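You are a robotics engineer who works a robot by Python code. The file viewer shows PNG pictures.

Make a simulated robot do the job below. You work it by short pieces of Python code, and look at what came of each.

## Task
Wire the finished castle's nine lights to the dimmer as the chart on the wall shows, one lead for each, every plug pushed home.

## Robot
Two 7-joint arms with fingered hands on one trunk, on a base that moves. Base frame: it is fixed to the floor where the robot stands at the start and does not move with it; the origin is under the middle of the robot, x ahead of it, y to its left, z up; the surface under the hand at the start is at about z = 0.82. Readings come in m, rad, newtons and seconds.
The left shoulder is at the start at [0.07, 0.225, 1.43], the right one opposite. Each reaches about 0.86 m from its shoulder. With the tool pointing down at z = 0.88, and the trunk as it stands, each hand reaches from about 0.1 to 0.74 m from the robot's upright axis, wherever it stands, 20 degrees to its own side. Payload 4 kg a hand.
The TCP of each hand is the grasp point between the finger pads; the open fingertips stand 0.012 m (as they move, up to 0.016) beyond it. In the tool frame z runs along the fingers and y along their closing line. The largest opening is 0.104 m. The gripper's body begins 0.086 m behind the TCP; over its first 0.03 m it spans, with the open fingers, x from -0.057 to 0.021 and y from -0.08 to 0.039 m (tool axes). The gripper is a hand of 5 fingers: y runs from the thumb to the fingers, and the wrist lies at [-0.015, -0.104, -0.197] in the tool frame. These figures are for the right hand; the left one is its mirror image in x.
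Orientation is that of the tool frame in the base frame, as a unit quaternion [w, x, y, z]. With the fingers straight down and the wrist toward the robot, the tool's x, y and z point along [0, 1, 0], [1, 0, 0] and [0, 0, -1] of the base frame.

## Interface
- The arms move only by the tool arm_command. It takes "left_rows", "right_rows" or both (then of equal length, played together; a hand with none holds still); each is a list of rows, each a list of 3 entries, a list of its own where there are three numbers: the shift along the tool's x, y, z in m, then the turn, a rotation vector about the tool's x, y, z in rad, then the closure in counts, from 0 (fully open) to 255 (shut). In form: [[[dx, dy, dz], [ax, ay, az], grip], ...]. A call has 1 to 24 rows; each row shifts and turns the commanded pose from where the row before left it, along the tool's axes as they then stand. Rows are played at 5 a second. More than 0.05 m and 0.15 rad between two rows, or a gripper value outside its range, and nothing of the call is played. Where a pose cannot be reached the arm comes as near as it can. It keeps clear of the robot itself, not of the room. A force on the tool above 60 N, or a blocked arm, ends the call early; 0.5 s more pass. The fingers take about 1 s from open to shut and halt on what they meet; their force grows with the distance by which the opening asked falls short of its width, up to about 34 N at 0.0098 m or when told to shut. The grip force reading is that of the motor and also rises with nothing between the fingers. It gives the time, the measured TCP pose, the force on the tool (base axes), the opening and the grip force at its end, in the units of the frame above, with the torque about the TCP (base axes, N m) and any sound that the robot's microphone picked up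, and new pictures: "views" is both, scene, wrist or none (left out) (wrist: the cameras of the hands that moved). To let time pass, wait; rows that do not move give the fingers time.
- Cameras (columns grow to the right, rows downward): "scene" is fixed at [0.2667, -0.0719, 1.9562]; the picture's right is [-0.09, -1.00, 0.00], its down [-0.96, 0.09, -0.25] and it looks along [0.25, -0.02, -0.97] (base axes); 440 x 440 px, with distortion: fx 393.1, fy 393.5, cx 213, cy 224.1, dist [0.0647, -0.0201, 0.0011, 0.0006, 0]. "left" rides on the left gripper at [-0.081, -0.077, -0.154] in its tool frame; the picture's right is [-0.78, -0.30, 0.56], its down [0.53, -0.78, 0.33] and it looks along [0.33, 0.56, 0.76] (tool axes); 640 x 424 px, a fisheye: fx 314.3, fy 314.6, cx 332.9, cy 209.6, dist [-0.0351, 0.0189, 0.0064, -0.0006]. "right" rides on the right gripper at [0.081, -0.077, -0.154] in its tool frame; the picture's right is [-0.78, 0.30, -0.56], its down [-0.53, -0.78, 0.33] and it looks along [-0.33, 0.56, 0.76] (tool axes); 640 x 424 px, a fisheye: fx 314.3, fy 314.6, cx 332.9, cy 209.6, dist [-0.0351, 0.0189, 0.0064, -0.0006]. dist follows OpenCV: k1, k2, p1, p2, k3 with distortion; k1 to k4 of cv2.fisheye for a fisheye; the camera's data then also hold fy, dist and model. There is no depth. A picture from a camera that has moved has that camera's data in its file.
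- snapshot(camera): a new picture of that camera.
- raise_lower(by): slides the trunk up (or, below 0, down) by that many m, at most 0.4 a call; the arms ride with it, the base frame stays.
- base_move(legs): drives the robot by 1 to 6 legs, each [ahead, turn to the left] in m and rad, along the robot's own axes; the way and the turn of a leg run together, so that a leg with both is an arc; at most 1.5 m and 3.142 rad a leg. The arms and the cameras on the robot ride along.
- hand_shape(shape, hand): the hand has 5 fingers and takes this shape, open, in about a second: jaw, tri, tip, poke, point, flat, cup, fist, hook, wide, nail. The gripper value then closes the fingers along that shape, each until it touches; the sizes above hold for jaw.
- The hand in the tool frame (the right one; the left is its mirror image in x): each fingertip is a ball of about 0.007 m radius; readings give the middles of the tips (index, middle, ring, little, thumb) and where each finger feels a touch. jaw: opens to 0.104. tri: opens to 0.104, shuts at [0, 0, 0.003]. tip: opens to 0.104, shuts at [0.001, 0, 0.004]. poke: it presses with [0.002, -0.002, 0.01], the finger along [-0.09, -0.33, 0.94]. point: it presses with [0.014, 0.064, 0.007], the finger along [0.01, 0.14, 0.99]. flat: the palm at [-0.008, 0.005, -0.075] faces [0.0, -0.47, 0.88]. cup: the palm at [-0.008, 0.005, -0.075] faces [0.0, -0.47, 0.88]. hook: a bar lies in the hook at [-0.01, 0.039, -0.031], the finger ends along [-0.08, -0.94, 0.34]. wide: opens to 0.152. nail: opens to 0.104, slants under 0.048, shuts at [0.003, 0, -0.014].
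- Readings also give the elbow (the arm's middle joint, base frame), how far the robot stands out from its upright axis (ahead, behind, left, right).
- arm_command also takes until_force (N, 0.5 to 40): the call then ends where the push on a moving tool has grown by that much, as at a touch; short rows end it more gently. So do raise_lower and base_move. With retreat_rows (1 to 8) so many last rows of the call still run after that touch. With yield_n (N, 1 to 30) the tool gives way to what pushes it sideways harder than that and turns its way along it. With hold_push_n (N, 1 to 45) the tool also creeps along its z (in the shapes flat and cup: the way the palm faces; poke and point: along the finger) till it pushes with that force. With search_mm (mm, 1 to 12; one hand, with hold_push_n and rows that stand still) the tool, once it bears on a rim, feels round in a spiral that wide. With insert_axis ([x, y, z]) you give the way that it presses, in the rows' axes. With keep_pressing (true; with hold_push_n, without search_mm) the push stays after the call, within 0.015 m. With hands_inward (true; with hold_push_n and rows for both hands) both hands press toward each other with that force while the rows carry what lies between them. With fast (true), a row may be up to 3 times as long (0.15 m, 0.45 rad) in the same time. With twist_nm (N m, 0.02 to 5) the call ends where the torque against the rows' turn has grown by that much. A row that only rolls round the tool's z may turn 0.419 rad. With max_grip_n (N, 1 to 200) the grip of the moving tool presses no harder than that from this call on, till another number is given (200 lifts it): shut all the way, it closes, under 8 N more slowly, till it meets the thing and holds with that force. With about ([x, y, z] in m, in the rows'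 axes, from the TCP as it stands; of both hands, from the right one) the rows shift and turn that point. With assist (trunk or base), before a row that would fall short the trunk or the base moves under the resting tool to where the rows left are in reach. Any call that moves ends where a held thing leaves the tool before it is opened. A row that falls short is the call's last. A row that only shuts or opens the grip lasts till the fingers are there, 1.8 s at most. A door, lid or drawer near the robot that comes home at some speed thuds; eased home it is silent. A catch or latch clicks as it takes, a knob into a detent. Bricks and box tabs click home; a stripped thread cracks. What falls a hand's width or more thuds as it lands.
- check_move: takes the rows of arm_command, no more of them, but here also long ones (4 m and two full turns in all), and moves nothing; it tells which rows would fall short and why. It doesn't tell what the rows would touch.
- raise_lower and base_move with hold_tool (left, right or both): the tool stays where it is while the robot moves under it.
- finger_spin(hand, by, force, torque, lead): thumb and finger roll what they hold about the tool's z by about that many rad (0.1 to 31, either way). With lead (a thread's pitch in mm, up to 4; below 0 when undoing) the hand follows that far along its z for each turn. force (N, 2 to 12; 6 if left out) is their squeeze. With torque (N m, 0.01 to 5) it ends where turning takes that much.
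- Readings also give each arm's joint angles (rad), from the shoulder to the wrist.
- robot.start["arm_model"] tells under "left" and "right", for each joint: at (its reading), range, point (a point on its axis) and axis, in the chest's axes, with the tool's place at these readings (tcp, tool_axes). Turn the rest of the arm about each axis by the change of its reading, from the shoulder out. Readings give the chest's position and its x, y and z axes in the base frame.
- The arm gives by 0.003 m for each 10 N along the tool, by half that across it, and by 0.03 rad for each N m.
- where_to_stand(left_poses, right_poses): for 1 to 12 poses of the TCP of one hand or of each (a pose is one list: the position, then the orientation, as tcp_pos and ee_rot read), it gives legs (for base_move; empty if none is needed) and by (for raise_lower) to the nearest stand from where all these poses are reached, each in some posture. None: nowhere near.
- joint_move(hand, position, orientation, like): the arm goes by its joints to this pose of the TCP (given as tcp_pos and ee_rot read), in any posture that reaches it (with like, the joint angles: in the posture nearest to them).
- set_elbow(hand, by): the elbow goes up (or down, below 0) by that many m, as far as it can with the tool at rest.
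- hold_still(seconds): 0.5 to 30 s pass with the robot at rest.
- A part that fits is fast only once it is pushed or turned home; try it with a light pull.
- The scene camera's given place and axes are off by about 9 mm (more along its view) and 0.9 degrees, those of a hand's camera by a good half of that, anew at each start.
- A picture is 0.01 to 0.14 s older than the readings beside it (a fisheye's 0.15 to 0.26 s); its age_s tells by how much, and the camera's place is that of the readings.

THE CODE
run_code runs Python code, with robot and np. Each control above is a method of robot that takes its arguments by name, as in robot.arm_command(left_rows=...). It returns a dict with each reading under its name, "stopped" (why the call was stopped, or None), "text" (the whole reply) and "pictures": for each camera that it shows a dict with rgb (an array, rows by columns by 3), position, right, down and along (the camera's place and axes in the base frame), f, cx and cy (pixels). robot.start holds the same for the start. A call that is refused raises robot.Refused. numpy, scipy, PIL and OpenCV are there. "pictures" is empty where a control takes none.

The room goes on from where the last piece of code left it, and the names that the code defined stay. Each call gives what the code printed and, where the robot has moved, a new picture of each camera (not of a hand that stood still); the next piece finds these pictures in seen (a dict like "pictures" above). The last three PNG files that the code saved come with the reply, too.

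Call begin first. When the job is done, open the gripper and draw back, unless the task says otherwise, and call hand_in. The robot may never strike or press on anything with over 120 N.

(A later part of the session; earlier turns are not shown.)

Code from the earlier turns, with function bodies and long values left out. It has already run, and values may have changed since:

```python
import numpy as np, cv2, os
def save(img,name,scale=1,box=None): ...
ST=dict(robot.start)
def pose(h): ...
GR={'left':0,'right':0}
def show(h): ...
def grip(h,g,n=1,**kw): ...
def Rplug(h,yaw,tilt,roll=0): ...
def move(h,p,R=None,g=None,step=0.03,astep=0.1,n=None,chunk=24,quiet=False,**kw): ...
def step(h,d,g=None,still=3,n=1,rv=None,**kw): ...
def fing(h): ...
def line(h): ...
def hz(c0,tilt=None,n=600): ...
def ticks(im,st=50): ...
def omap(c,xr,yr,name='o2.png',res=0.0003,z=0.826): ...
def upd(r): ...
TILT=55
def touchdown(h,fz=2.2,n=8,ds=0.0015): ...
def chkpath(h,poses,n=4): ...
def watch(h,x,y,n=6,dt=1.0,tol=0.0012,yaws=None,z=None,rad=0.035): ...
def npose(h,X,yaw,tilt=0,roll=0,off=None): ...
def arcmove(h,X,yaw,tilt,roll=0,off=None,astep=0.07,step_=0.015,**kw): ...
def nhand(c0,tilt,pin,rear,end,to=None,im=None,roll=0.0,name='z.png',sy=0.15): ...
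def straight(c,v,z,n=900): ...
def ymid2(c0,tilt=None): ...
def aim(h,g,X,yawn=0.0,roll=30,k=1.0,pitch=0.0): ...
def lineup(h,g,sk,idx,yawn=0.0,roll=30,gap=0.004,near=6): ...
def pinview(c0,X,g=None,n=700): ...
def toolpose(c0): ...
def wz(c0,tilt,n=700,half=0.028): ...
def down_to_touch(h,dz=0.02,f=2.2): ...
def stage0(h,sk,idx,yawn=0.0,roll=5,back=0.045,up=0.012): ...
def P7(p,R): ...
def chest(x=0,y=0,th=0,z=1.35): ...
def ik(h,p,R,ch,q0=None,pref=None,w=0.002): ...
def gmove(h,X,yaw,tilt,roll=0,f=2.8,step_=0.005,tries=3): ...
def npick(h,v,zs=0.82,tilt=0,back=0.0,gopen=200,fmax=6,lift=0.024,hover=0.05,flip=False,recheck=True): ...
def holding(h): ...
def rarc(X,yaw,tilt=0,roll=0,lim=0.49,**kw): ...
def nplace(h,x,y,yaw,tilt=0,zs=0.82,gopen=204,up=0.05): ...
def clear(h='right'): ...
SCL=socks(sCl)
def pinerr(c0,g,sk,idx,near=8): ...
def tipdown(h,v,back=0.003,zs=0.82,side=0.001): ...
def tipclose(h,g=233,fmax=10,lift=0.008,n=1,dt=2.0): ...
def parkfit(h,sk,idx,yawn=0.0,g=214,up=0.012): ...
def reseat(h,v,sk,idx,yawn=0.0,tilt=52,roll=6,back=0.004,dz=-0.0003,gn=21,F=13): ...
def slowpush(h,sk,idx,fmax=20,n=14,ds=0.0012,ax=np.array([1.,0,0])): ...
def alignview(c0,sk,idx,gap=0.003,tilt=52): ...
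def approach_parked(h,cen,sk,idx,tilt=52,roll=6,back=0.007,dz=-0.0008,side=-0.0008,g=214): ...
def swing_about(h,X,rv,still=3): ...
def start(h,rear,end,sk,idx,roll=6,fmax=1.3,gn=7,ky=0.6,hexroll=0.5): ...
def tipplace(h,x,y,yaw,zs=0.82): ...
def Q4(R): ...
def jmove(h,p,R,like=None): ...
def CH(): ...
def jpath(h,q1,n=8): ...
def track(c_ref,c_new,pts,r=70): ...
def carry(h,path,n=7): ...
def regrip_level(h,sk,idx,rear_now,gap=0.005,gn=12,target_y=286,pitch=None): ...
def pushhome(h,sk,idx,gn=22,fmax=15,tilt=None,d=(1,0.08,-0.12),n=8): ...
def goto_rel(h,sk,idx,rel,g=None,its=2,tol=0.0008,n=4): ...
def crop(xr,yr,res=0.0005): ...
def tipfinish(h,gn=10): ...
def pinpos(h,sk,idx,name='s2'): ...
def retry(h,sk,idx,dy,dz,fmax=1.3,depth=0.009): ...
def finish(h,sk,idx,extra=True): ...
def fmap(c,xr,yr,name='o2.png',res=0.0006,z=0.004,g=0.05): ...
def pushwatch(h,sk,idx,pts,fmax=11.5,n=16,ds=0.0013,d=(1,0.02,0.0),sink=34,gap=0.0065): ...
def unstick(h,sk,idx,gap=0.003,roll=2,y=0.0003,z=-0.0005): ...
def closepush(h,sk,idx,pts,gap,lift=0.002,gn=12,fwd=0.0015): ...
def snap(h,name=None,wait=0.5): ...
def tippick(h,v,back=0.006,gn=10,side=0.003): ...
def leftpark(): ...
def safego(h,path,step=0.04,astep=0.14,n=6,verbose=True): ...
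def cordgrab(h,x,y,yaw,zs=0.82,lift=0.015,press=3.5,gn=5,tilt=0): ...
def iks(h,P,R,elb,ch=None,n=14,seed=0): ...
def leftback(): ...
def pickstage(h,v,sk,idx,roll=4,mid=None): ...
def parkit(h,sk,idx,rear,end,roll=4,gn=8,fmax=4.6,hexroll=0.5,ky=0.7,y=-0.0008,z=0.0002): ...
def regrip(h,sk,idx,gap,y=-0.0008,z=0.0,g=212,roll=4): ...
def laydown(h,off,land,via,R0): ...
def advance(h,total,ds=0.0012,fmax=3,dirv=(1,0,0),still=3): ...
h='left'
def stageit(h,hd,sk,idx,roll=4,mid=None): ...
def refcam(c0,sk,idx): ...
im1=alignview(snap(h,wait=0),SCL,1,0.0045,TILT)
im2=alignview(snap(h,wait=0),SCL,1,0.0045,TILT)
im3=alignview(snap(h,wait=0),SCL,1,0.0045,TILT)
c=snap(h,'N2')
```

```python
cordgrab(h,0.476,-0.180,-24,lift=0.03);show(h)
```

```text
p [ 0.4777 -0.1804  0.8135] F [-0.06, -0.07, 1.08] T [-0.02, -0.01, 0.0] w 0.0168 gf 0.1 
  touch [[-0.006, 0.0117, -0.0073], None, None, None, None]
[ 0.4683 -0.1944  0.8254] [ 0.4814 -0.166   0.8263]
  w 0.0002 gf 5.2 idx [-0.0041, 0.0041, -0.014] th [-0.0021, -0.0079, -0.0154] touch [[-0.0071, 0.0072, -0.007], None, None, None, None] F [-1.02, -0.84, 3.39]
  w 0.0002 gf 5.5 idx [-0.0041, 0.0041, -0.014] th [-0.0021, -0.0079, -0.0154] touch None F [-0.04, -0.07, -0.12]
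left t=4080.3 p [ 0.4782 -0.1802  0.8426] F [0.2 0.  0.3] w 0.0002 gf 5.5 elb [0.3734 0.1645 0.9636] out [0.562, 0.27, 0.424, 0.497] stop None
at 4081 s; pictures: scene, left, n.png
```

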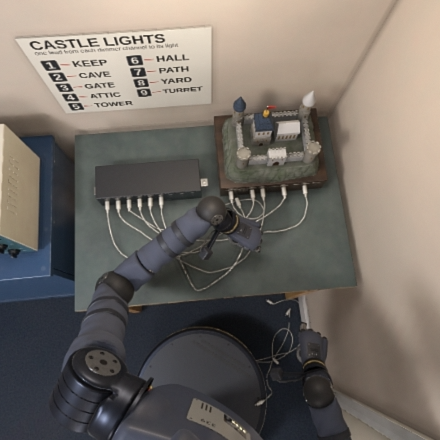

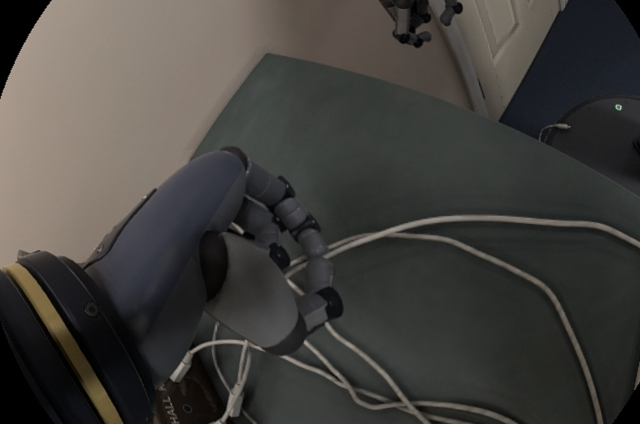

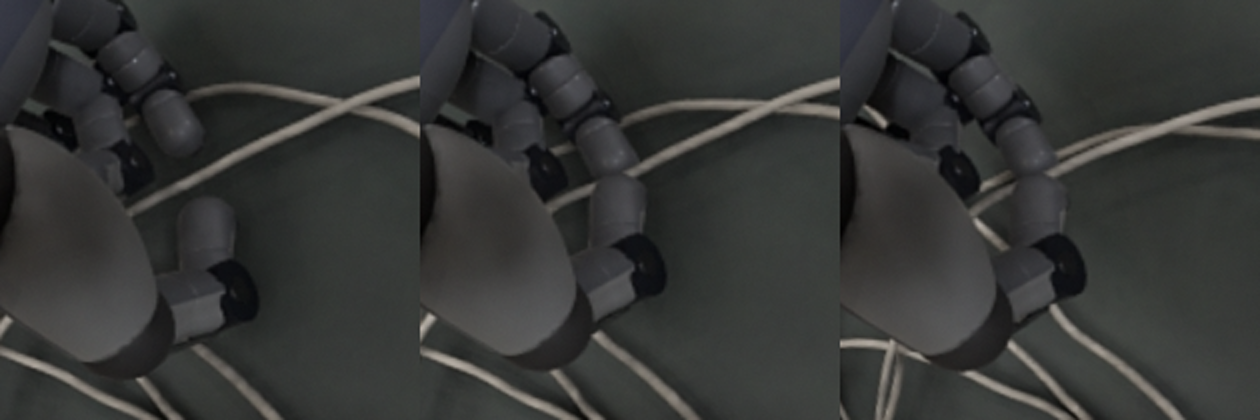

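```python
gmove(h,[0.445,-0.19,0.875],-30,0,step_=0.008)
c=snap(h,'N1');a=c['rgb']
gmove(h,[0.425,-0.235,0.87],-55,0,step_=0.008);show(h)
c=snap(h,'N1');save(np.hstack([a,c['rgb']]),'n.png')
```

```text
left t=4089.5 p [ 0.4251 -0.2369  0.855 ] F [0.4 0.1 0.2] w 0.0002 gf 4.9 elb [0.3953 0.0857 0.9833] out [0.594, 0.27, 0.375, 0.497] stop None
at 4091 s; pictures: scene, left, n.png
```

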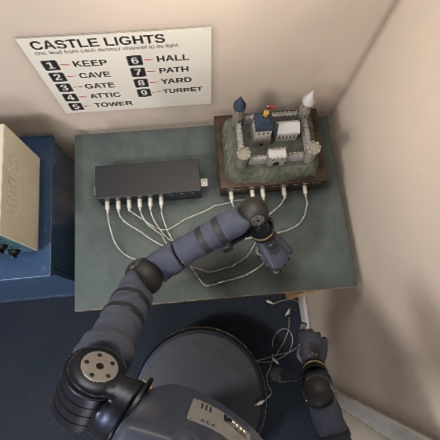

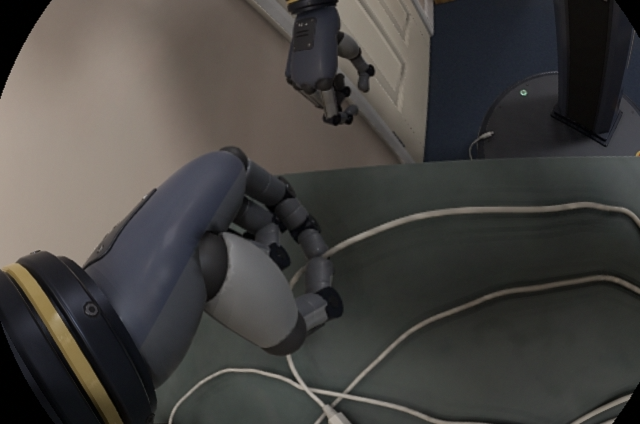

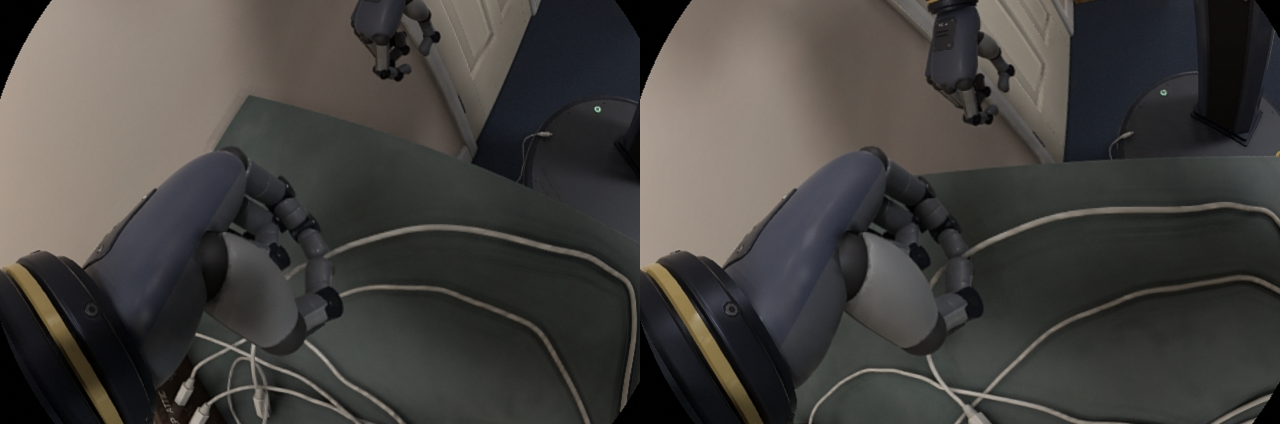

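```python
gmove(h,[0.39,-0.275,0.90],-40,0,step_=0.008);show(h)
c=snap(h,'N1');omap(c,(0.34,0.62),(-0.40,-0.12),res=0.0004)
```

```text
!! heard: thud
left t=4096.2 p [ 0.3905 -0.2789  0.8859] F [-0.6 -0.7  0.2] w 0.0002 gf 5.4 elb [0.3905 0.0723 0.9802] out [0.56, 0.27, 0.356, 0.497] stop None
at 4098 s; pictures: scene, left, o2.png
```

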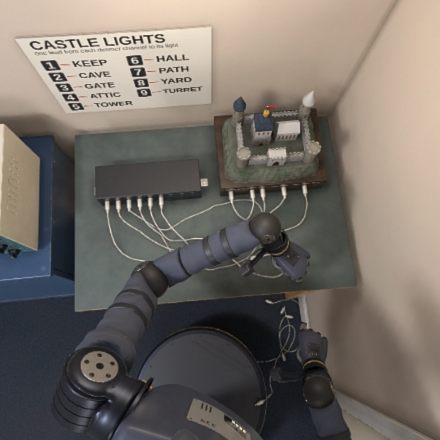

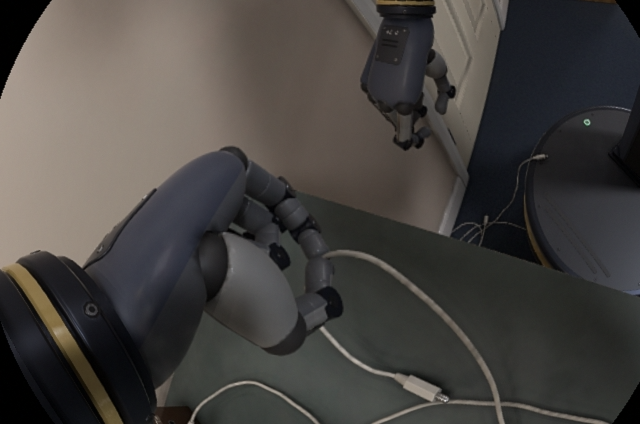

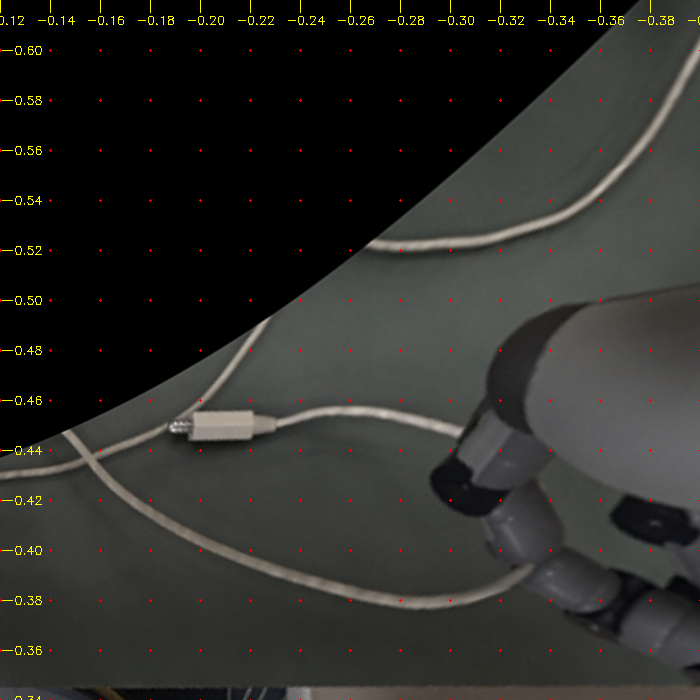

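```python
gmove(h,[0.39,-0.262,0.828],-50,0,step_=0.006)
grip(h,205,2);upd(robot.hold_still(seconds=1.0))
arcmove(h,[0.39,-0.262,0.87],-50,0)
arcmove(h,[0.43,-0.27,0.93],-20,15,astep=0.12);show(h)
c=snap(h,'N1',wait=1.0);omap(c,(0.34,0.62),(-0.42,-0.10),res=0.0004)
cs=snap('scene',wait=0);save(cs['rgb'][280:430,230:350],'n.png',5)
```

```text
left t=4109.0 p [ 0.4365 -0.2723  0.9168] F [-0.1 -0.5  0.8] w 0.021 gf 0.0 elb [0.383  0.1127 0.971 ] out [0.561, 0.27, 0.383, 0.497] stop None
at 4112 s; pictures: scene, left, o2.png, n.png
```

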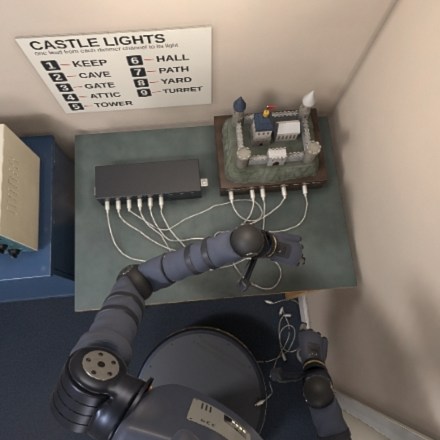

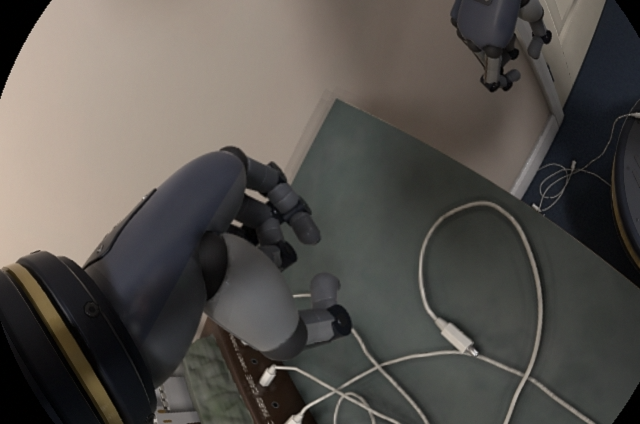

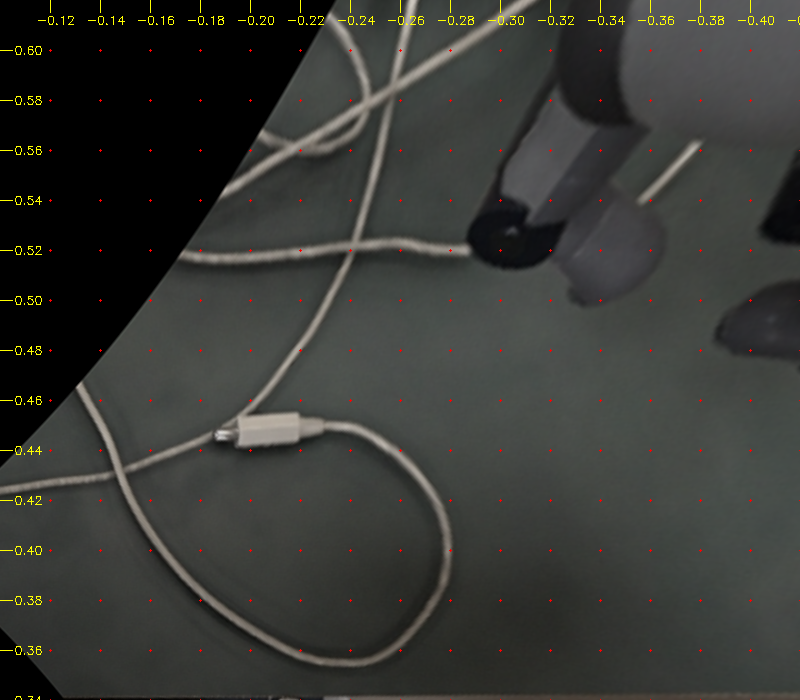

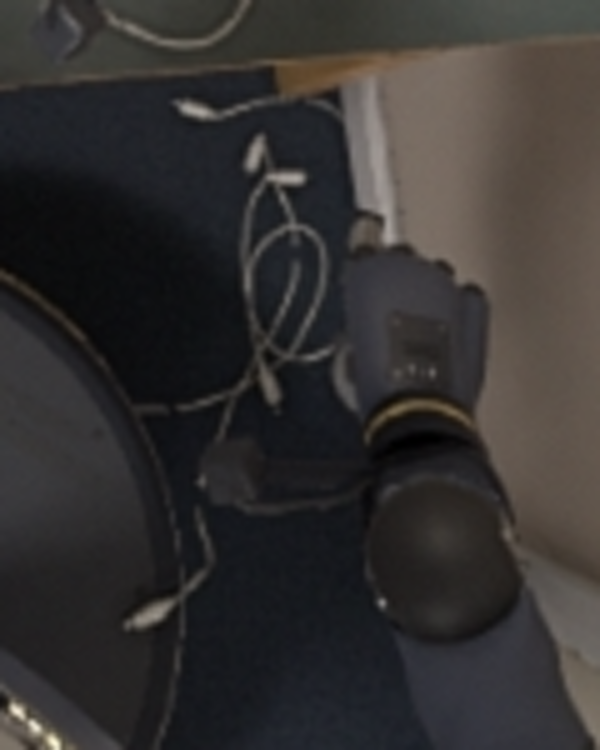

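```python
v=np.array([0.447,-0.207,0.8265,np.radians(93),0,0])
p,R=npose(h,[0.447,-0.213,0.87],93);print(chkpath(h,[(p,R)],n=12)[:300])
ok=npick(h,v,back=0.006,gopen=210,lift=0.03,recheck=False);print(ok);show(h)
```

```text
every row is in reach
left fingertips at the last pose, as now bent (base frame): [[0.464, -0.212, 0.869], [0.442, -0.202, 0.903], [0.438, -0.186, 0.911], [0.436, -0.175, 0.917], [0.429, -0.214, 0.87]]
  p [ 0.4479 -0.2111  0.815 ] F [-0.57, -0.06, 1.85] T [0.04, -0.08, 0.01] w 0.0192 gf 0.0 
  touch None
  tips [ 0.4648 -0.2133  0.8289] [ 0.4314 -0.2144  0.8297] out [0.542, 0.27, 0.308, 0.497]
  p [ 0.4499 -0.2113  0.8154] F [1.09, 0.42, 2.24] T [-0.01, 0.0, 0.04] w 0.0073 gf 6.6 
  p [ 0.4492 -0.2109  0.8421] F [-0.12, 0.09, -0.34] T [0.0, 0.04, -0.01] w 0.0069 gf 5.6 
  w 0.0069 gf 5.6 idx [-0.004, 0.0092, -0.0132] th [-0.0035, -0.0114, -0.0168] touch [[-0.0032, 0.0039, -0.0122], None, None, None, [-0.0025, -0.0079, -0.0139]] F [-0.12, 0.09, -0.34]
True
left t=4127.6 p [ 0.4492 -0.2109  0.8421] F [-0.4  0.3 -0.4] w 0.0069 gf 5.6 elb [0.2858 0.0803 0.921 ] out [0.538, 0.27, 0.308, 0.497] stop None
at 4128 s; pictures: scene, left, n.png
```

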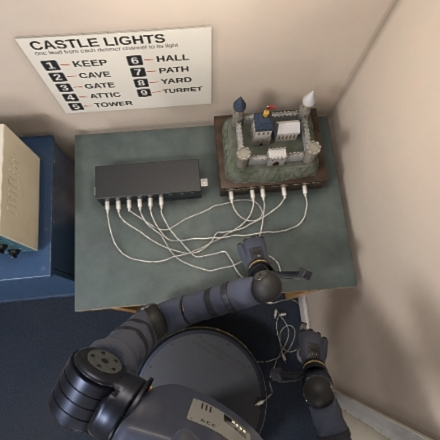

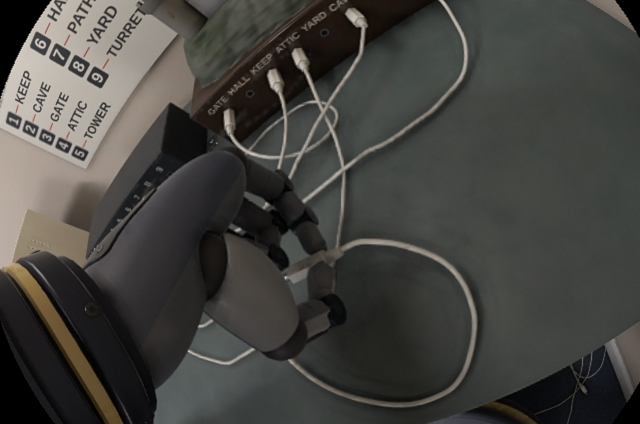

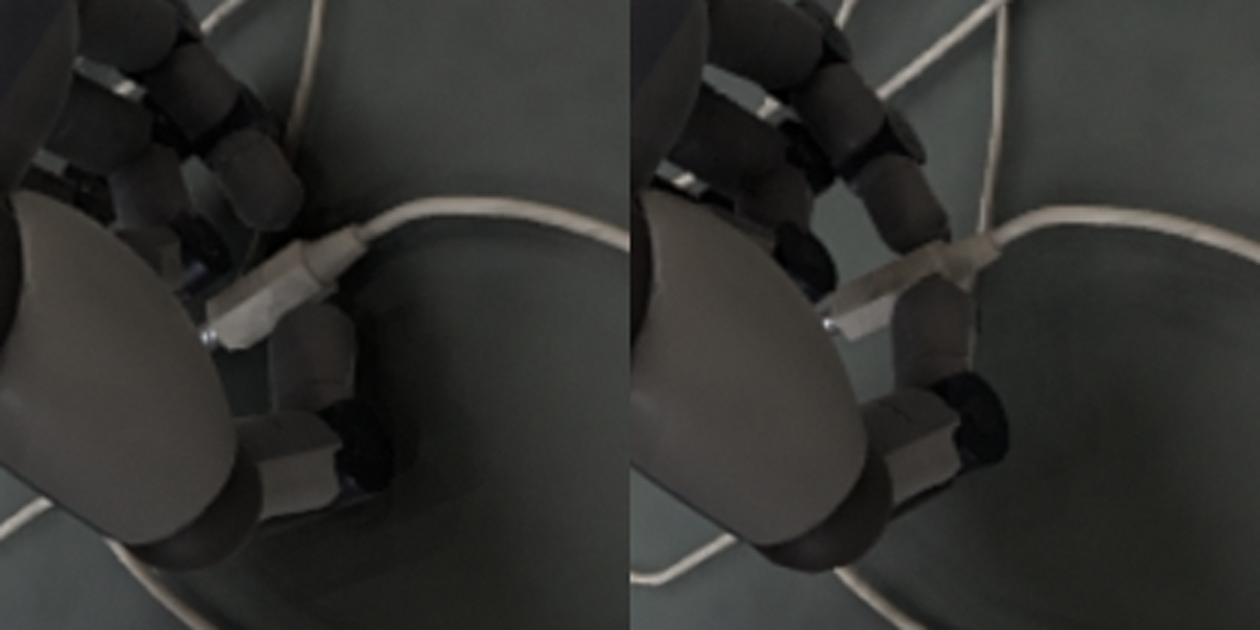

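```python
arcmove(h,[0.475,-0.27,0.855],40,0,astep=0.1,step_=0.012);print(holding(h))
arcmove(h,[0.475,-0.315,0.85],-12,0,astep=0.1,step_=0.012);print(holding(h))
nplace(h,0.475,-0.315,-12,gopen=208)
move(h,[0.455,-0.30,0.905],Rplug(h,-15,TILT,0),step=0.02,astep=0.12,quiet=True)
upd(robot.hand_shape(shape='tip',hand=h));grip(h,206,3)
c,d,ok=watch(h,0.483,-0.316);omap(c,(0.38,0.6),(-0.42,-0.2),res=0.0004)
```

```text
True
True
  p [ 0.4786 -0.3156  0.8153] F [0.13, -0.38, 0.9] T [0.02, 0.02, -0.01] w 0.0068 gf 5.9 
  touch [[-0.0028, 0.0034, -0.0117], None, None, None, [-0.0024, -0.0068, -0.014]]
  t 4152 match 0.74 0.4865 -0.3185 18
  t 4153 match 0.74 0.4865 -0.3185 18
at 4154 s; pictures: scene, left, o2.png
```

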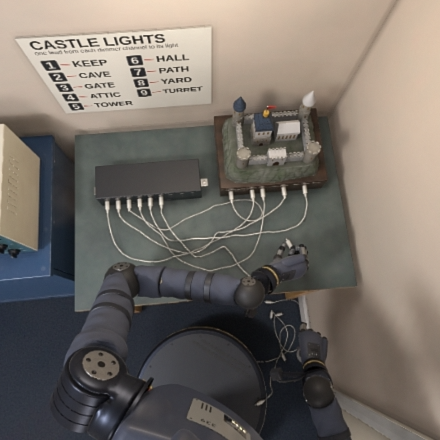

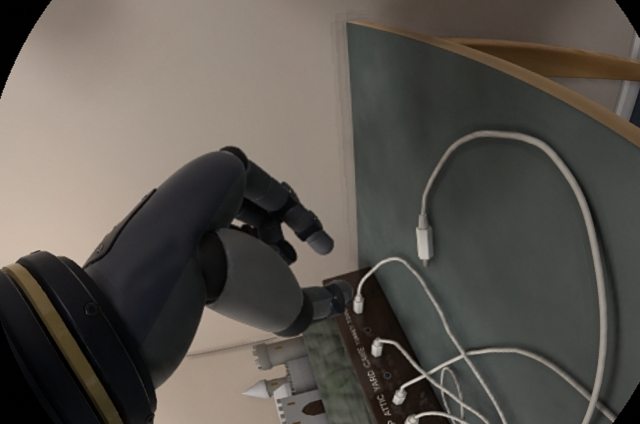

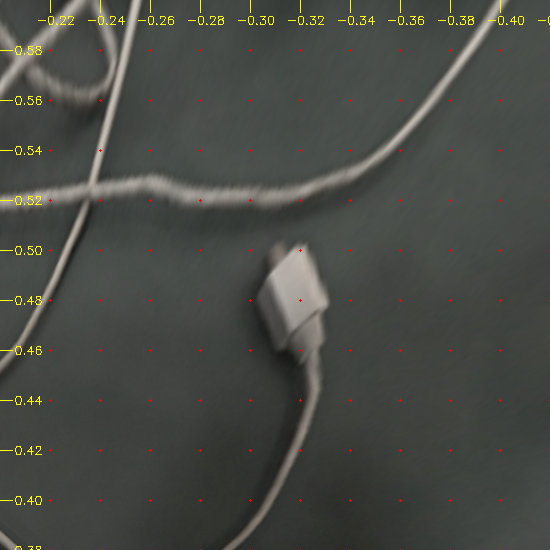

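```python
v=np.array([0.484,-0.317,0.8265,np.radians(19),0,0])
ok=tipdown(h,v,back=0.006,side=0.002);print(ok,tipdown.v);fing(h)
if ok:
    if np.linalg.norm(ST[h+'_mean force'])<2.3: touchdown(h,2.6,n=3,ds=0.001)
    print(tipfinish(h,10))
```

```text
plug [ 0.4793 -0.3147  0.8265] [20.1  0.  28.6] n [32] med 0.91
  p [ 0.4705 -0.3162  0.8311] F [0.6, 0.2, -0.22] T [0.02, 0.04, 0.01] w 0.019 gf 0.0 
  p [ 0.4703 -0.3139  0.8299] F [-0.13, 0.2, -0.07] T [0.02, 0.0, 0.02] w 0.0189 gf 0.1 
  p [ 0.4703 -0.314   0.8294] F [0.45, 0.08, 1.13] T [0.02, 0.0, 0.0] w 0.0196 gf 0.1 
  p [ 0.47   -0.3146  0.8286] F [0.2, 0.56, 2.74] T [0.02, -0.01, 0.0] w 0.0214 gf 0.0 
  tips [ 0.4785 -0.329   0.8274] [ 0.467  -0.2971  0.8279] [[-0.0027, 0.0191, 0.0126], None, None, None, [-0.0026, -0.0221, 0.0116]]
True [ 0.4793 -0.3147  0.8265  0.35    0.      0.5   ]
  w 0.0214 gf 0.0 idx [0.0007, 0.0164, 0.0033] th [0.0013, -0.0175, 0.003] touch [[-0.0027, 0.0191, 0.0126], None, None, None, [-0.0026, -0.0221, 0.0116]] F [0.2, 0.56, 2.74]
  p [ 0.469  -0.3162  0.8303] F [-0.36, -0.52, 3.52] T [-0.03, -0.02, -0.01] w 0.0122 gf 10.1 
  p [ 0.4706 -0.3152  0.8381] F [-0.11, 0.09, -0.03] T [0.0, 0.02, -0.01] w 0.0101 gf 5.4 
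  w 0.0101 gf 5.4 idx [-0.0009, 0.0129, 0.0039] th [-0.0001, -0.0108, 0.003] touch [[-0.0019, 0.0078, 0.0043], None, None, None, [-0.0011, -0.0036, 0.0043]] F [-0.11, 0.09, -0.03]
True
at 4172 s; pictures: scene, left, f.png, z.png, n.png
```

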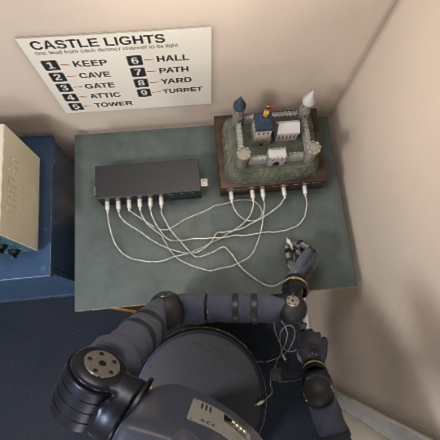

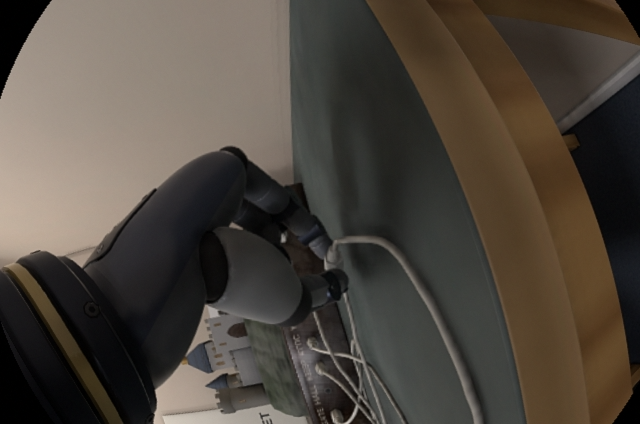

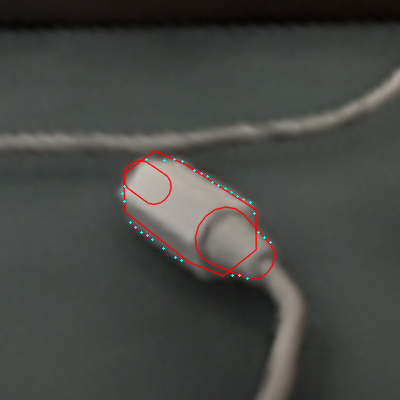

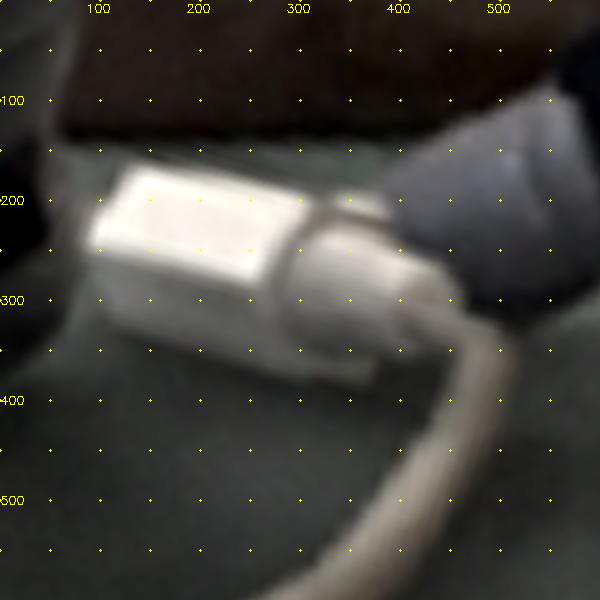

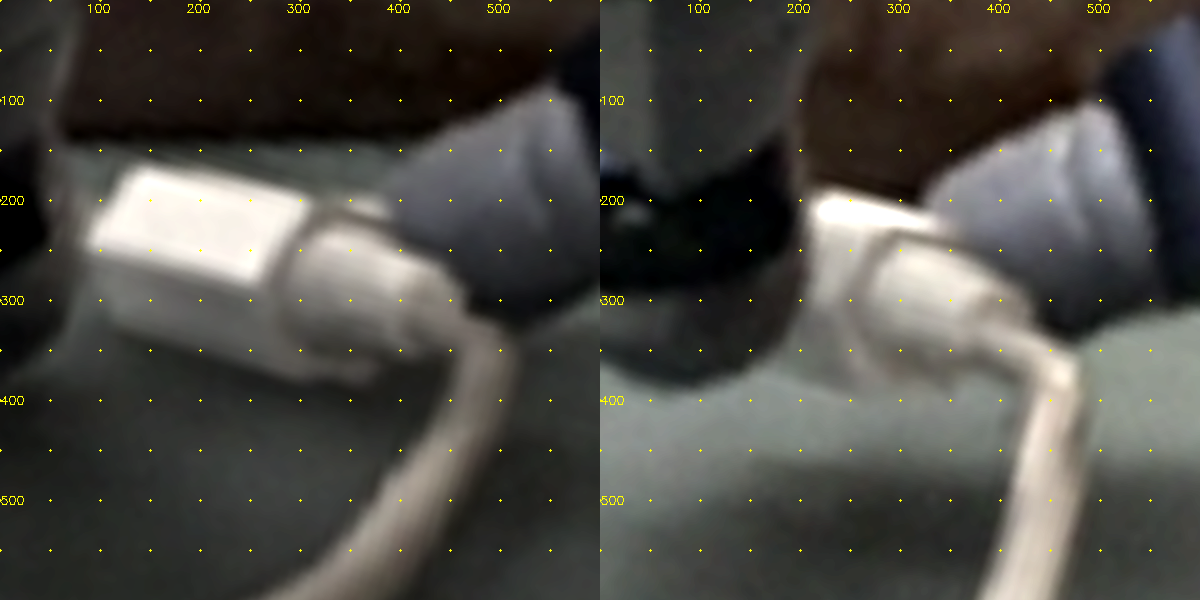

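```python
def rollit(h,hd,d=0.004,f=3.0):
    a=np.radians(hd);b=np.array([np.sin(a),-np.cos(a),0])
    p=pose(h)[0];move(h,[p[0],p[1],0.8325],step=0.004,quiet=True)
    touchdown(h,f,n=6,ds=0.001);ims=[ticks(hz(snap(h,wait=0))[0])]
    step(h,b*d,n=3,still=2);line(h);ims.append(ticks(hz(snap(h,wait=0))[0]))
    step(h,[0,0,0.010],n=4,still=3);line(h);fing(h);ims.append(ticks(hz(snap(h,'held',wait=0))[0]))
    save(np.hstack(ims),'n.png')
rollit(h,20)
```

```text
p [ 0.4712 -0.3158  0.8319] F [0.0, 0.07, -0.04] T [0.01, -0.01, 0.01] w 0.01 gf 4.4 
  p [ 0.4706 -0.3146  0.8312] F [0.11, 0.09, 0.93] T [-0.01, -0.03, -0.02] w 0.01 gf 4.4 
  p [ 0.4703 -0.3149  0.8308] F [0.56, 0.12, 2.33] T [-0.02, -0.02, -0.01] w 0.0089 gf 9.9 
  p [ 0.4702 -0.3149  0.8295] F [0.67, 0.53, 4.85] T [0.0, -0.01, 0.0] w 0.0092 gf 9.6 
  tips [ 0.477  -0.3248  0.8268] [ 0.4694 -0.3056  0.8273] [[-0.0013, 0.0078, 0.0055], None, None, None, [-0.0008, -0.0041, 0.0024]]
  p [ 0.4716 -0.3183  0.83  ] F [-0.75, 2.92, 6.54] T [0.0, -0.05, 0.01] w 0.0097 gf 10.2 
  p [ 0.472  -0.3185  0.8372] F [0.36, -0.07, 0.1] T [-0.05, 0.01, 0.0] w 0.0115 gf 4.8 
  w 0.0115 gf 4.8 idx [0.0, 0.0128, 0.0041] th [-0.0007, -0.01, 0.0026] touch [[-0.0023, 0.008, 0.004], None, None, None, [-0.002, -0.0041, 0.0029]] F [0.36, -0.07, 0.1]
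at 4185 s; pictures: scene, left, n.png
```

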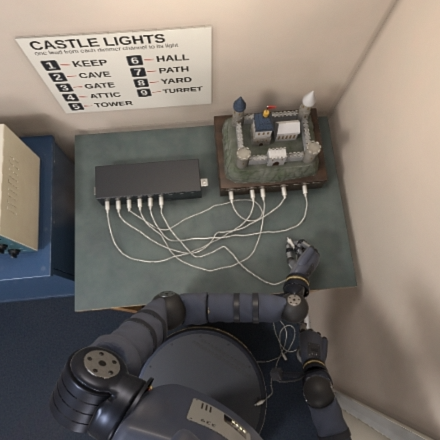

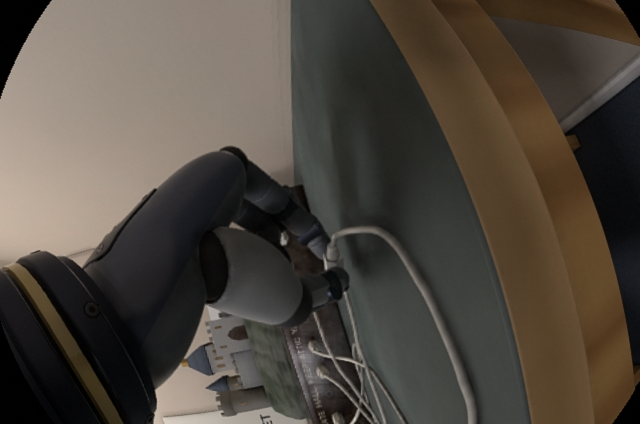

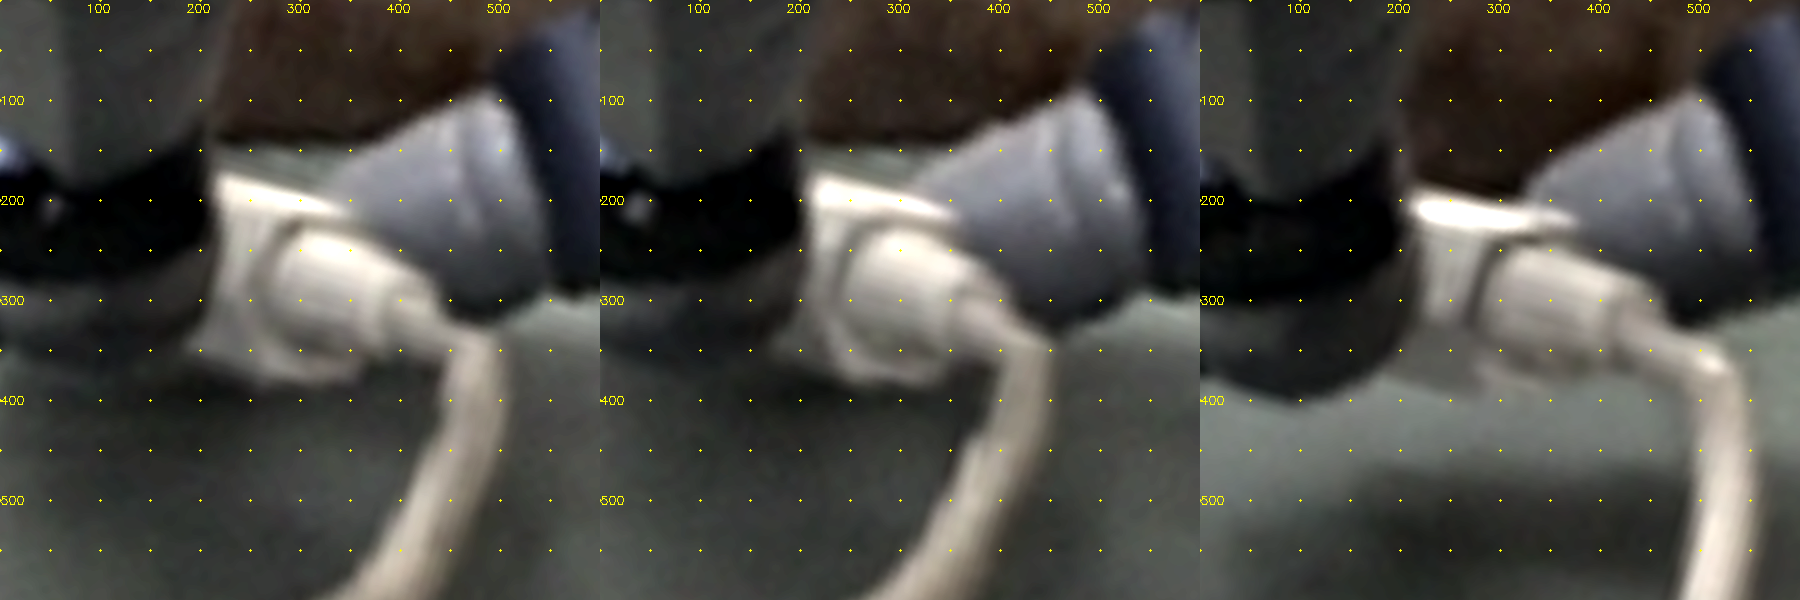

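```python
grip(h,255,2)
move(h,pose(h)[0]+[0,0,0.02],step=0.008,quiet=True)
move(h,[0.468,-0.212,0.856],Rplug(h,-35,TILT,0),step=0.012,astep=0.09,quiet=True);show(h);print(holding(h))
c=snap(h,'held');omap(c,(0.42,0.56),(-0.29,-0.15),res=0.00025,z=0.822);save(ticks(hz(c)[0]),'z.png')
```

```text
left t=4192.6 p [ 0.4683 -0.212   0.8566] F [0.3 0.5 0.2] w 0.0093 gf 4.7 elb [0.4307 0.2635 1.0442] out [0.521, 0.27, 0.535, 0.497] stop None
True
at 4194 s; pictures: scene, left, o2.png, z.png
```

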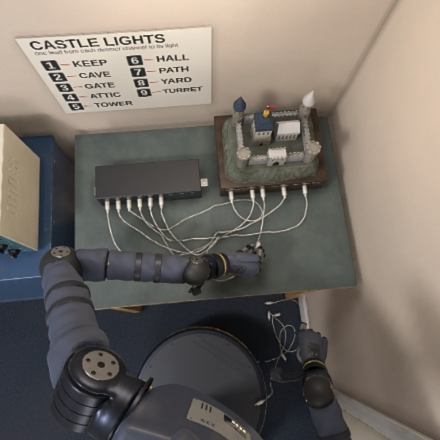

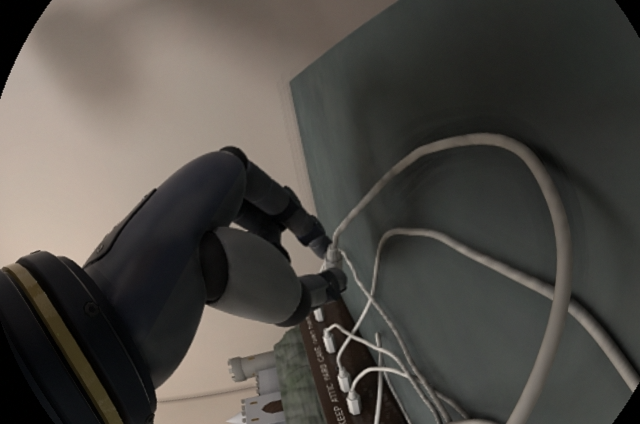

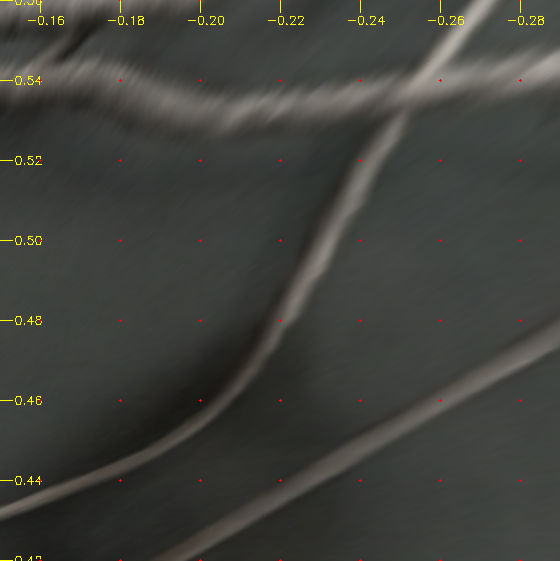

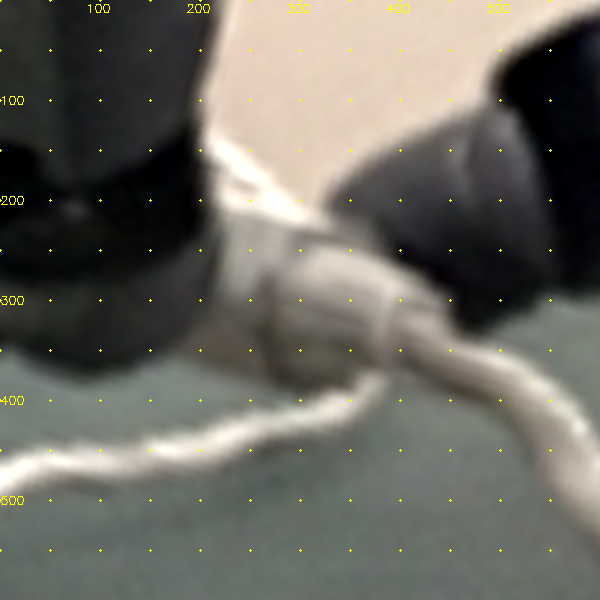

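```python
upd(robot.set_elbow(hand=h,by=-0.07))
move(h,[0.476,-0.2175,0.842],Rplug(h,-31,TILT,0),step=0.006,quiet=True)
move(h,[0.476,-0.2175,0.8365],step=0.003,quiet=True,until_force=3)
ims=[ticks(hz(snap(h,wait=0.5))[0])]
touchdown(h,2.5,n=7,ds=0.001);ims.append(ticks(hz(snap(h,wait=0))[0]))
save(np.hstack(ims),'n.png');show(h)
```

```text
p [ 0.4749 -0.2183  0.8351] F [0.01, -0.22, 0.04] T [-0.02, 0.03, 0.01] w 0.0094 gf 4.5 
  p [ 0.4764 -0.219   0.8362] F [-0.2, 0.0, -0.26] T [0.0, 0.0, 0.0] w 0.0097 gf 4.6 
  p [ 0.4765 -0.2193  0.8336] F [-0.11, -0.14, -0.21] T [0.03, 0.01, -0.03] w 0.011 gf 4.7 
  p [ 0.4757 -0.2181  0.8324] F [-0.22, -0.2, -0.01] T [0.0, -0.01, -0.01] w 0.0094 gf 4.4 
  p [ 0.4763 -0.2192  0.831 ] F [0.06, -0.23, 0.37] T [-0.04, 0.02, 0.02] w 0.009 gf 5.2 
  p [ 0.4763 -0.2191  0.8306] F [0.24, 0.15, 0.11] T [0.0, 0.0, -0.01] w 0.0073 gf 4.3 
  p [ 0.4765 -0.2188  0.8293] F [-0.02, -0.48, 1.98] T [0.0, 0.01, -0.01] w 0.0073 gf 8.8 
  tips [ 0.472  -0.2316  0.8261] [ 0.4825 -0.2123  0.8273] [[-0.0011, 0.0081, 0.0041], None, None, None, [-0.001, -0.0033, 0.0036]]
left t=4209.7 p [ 0.4765 -0.2188  0.8293] F [ 0.  -1.   2.3] w 0.0073 gf 8.8 elb [0.3368 0.2534 0.9606] out [0.531, 0.27, 0.481, 0.497] stop None
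at 4210 s; pictures: scene, left, n.png
```

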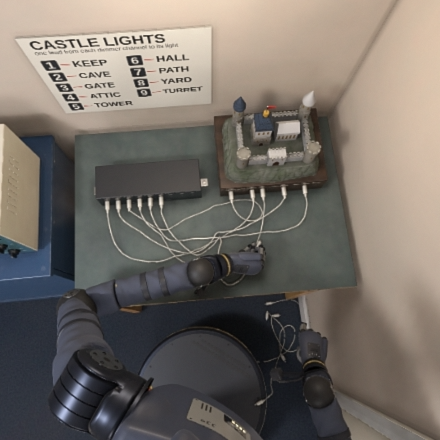

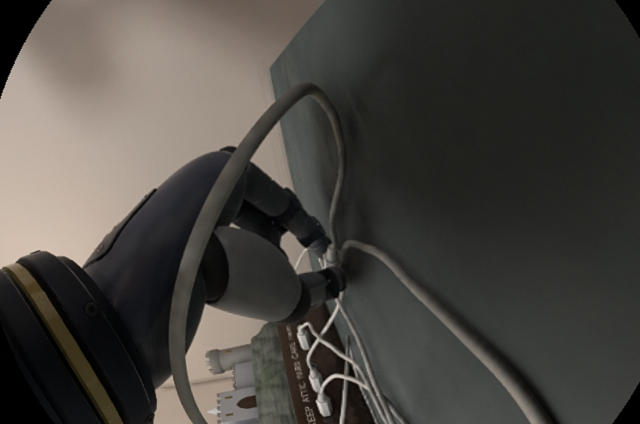

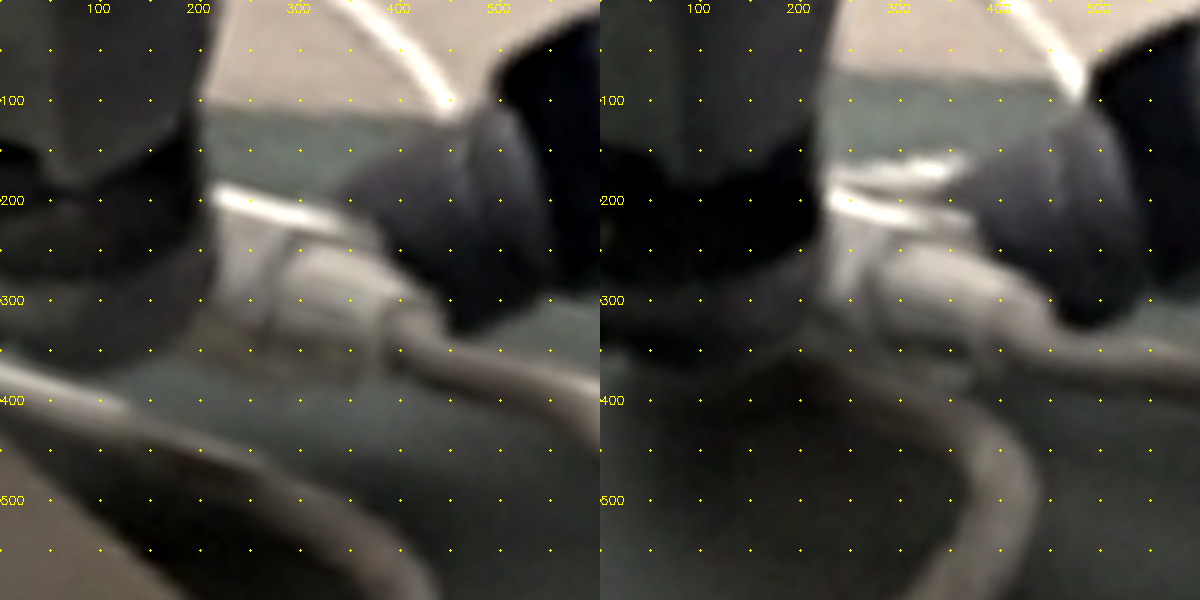

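```python
step(h,[0,0,0.008],n=3,still=1)
a=np.radians(-31);step(h,0.0045*np.array([-np.sin(a),np.cos(a),0]),n=2,still=2)
step(h,[0,0,-0.003],n=2,still=2)
ims=[ticks(hz(snap(h,wait=0))[0])]
touchdown(h,2.5,n=7,ds=0.001);ims.append(ticks(hz(snap(h,wait=0))[0]))
save(np.hstack(ims),'n.png');show(h)
```

```text
p [ 0.4785 -0.2148  0.8338] F [-0.37, 0.2, 0.05] T [0.0, 0.03, 0.01] w 0.0061 gf 4.6 
  p [ 0.4792 -0.2152  0.8328] F [-0.1, -0.08, 0.2] T [-0.01, -0.02, -0.03] w 0.0061 gf 4.1 
  p [ 0.4794 -0.2138  0.8324] F [0.01, -0.38, 1.79] T [-0.01, 0.04, 0.0] w 0.0061 gf 4.4 
  p [ 0.479  -0.2139  0.832 ] F [0.06, -0.25, 2.57] T [0.03, -0.03, 0.01] w 0.0053 gf 9.8 
  tips [ 0.4752 -0.2246  0.8291] [ 0.4848 -0.2103  0.8322] [[-0.0003, 0.0057, 0.0047], None, None, None, [0.0017, -0.0048, 0.0031]]
left t=4221.5 p [ 0.479  -0.2139  0.832 ] F [-0.5  0.3  3.6] w 0.0053 gf 9.8 elb [0.3394 0.2585 0.9624] out [0.531, 0.27, 0.485, 0.497] stop None
at 4222 s; pictures: scene, left, n.png
```

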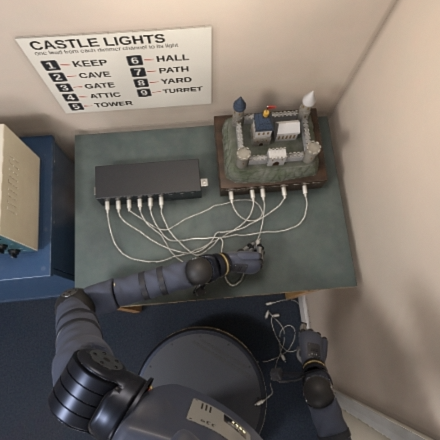

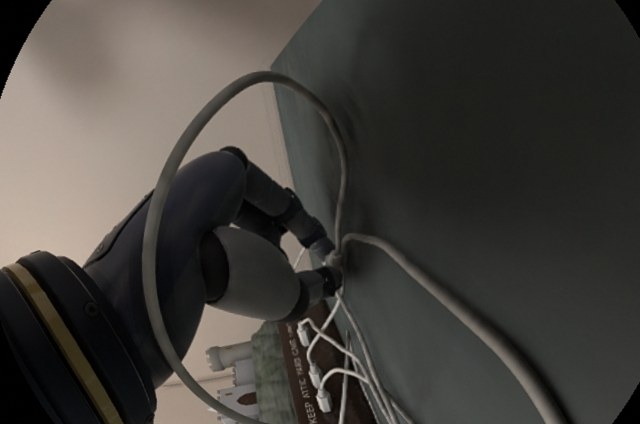

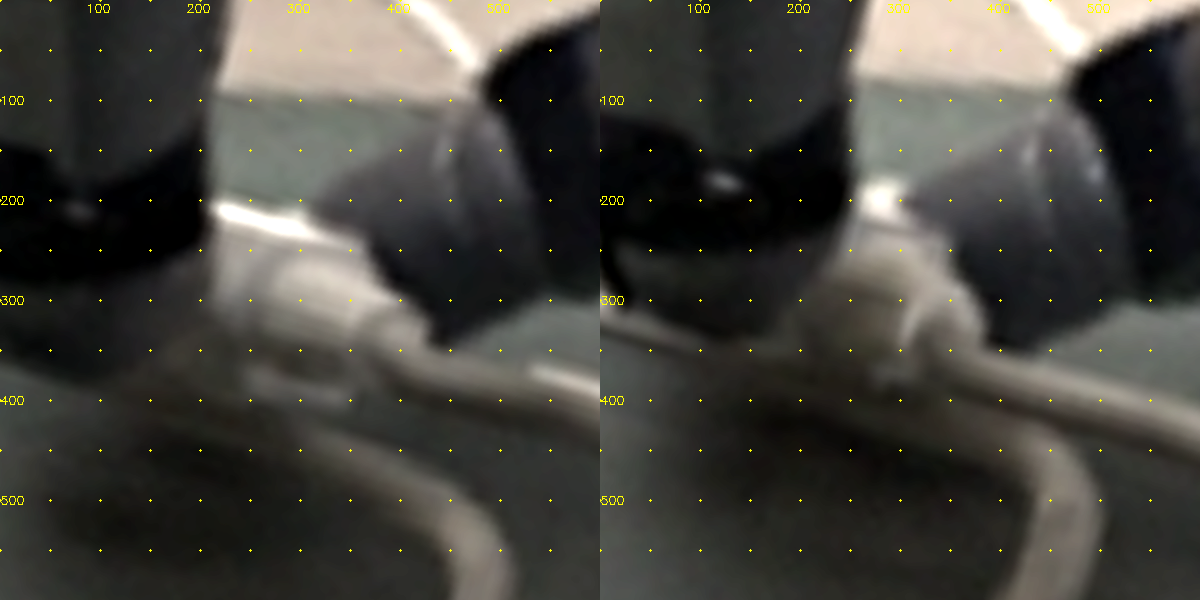

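```python
step(h,[0,0,0.010],n=4,still=3);line(h);fing(h)
c=snap(h,'held',wait=0);save(ticks(hz(c)[0]),'z.png')
```

```text
p [ 0.478  -0.2142  0.8404] F [-0.05, -0.26, -0.05] T [0.01, -0.01, -0.03] w 0.0053 gf 4.2 
  w 0.0053 gf 4.2 idx [-0.0011, 0.0098, 0.0048] th [0.0007, -0.0068, 0.0022] touch [[-0.0015, 0.0053, 0.005], None, None, None, [-0.0011, -0.0043, 0.0027]] F [-0.05, -0.26, -0.05]
at 4227 s; pictures: scene, left, z.png
```

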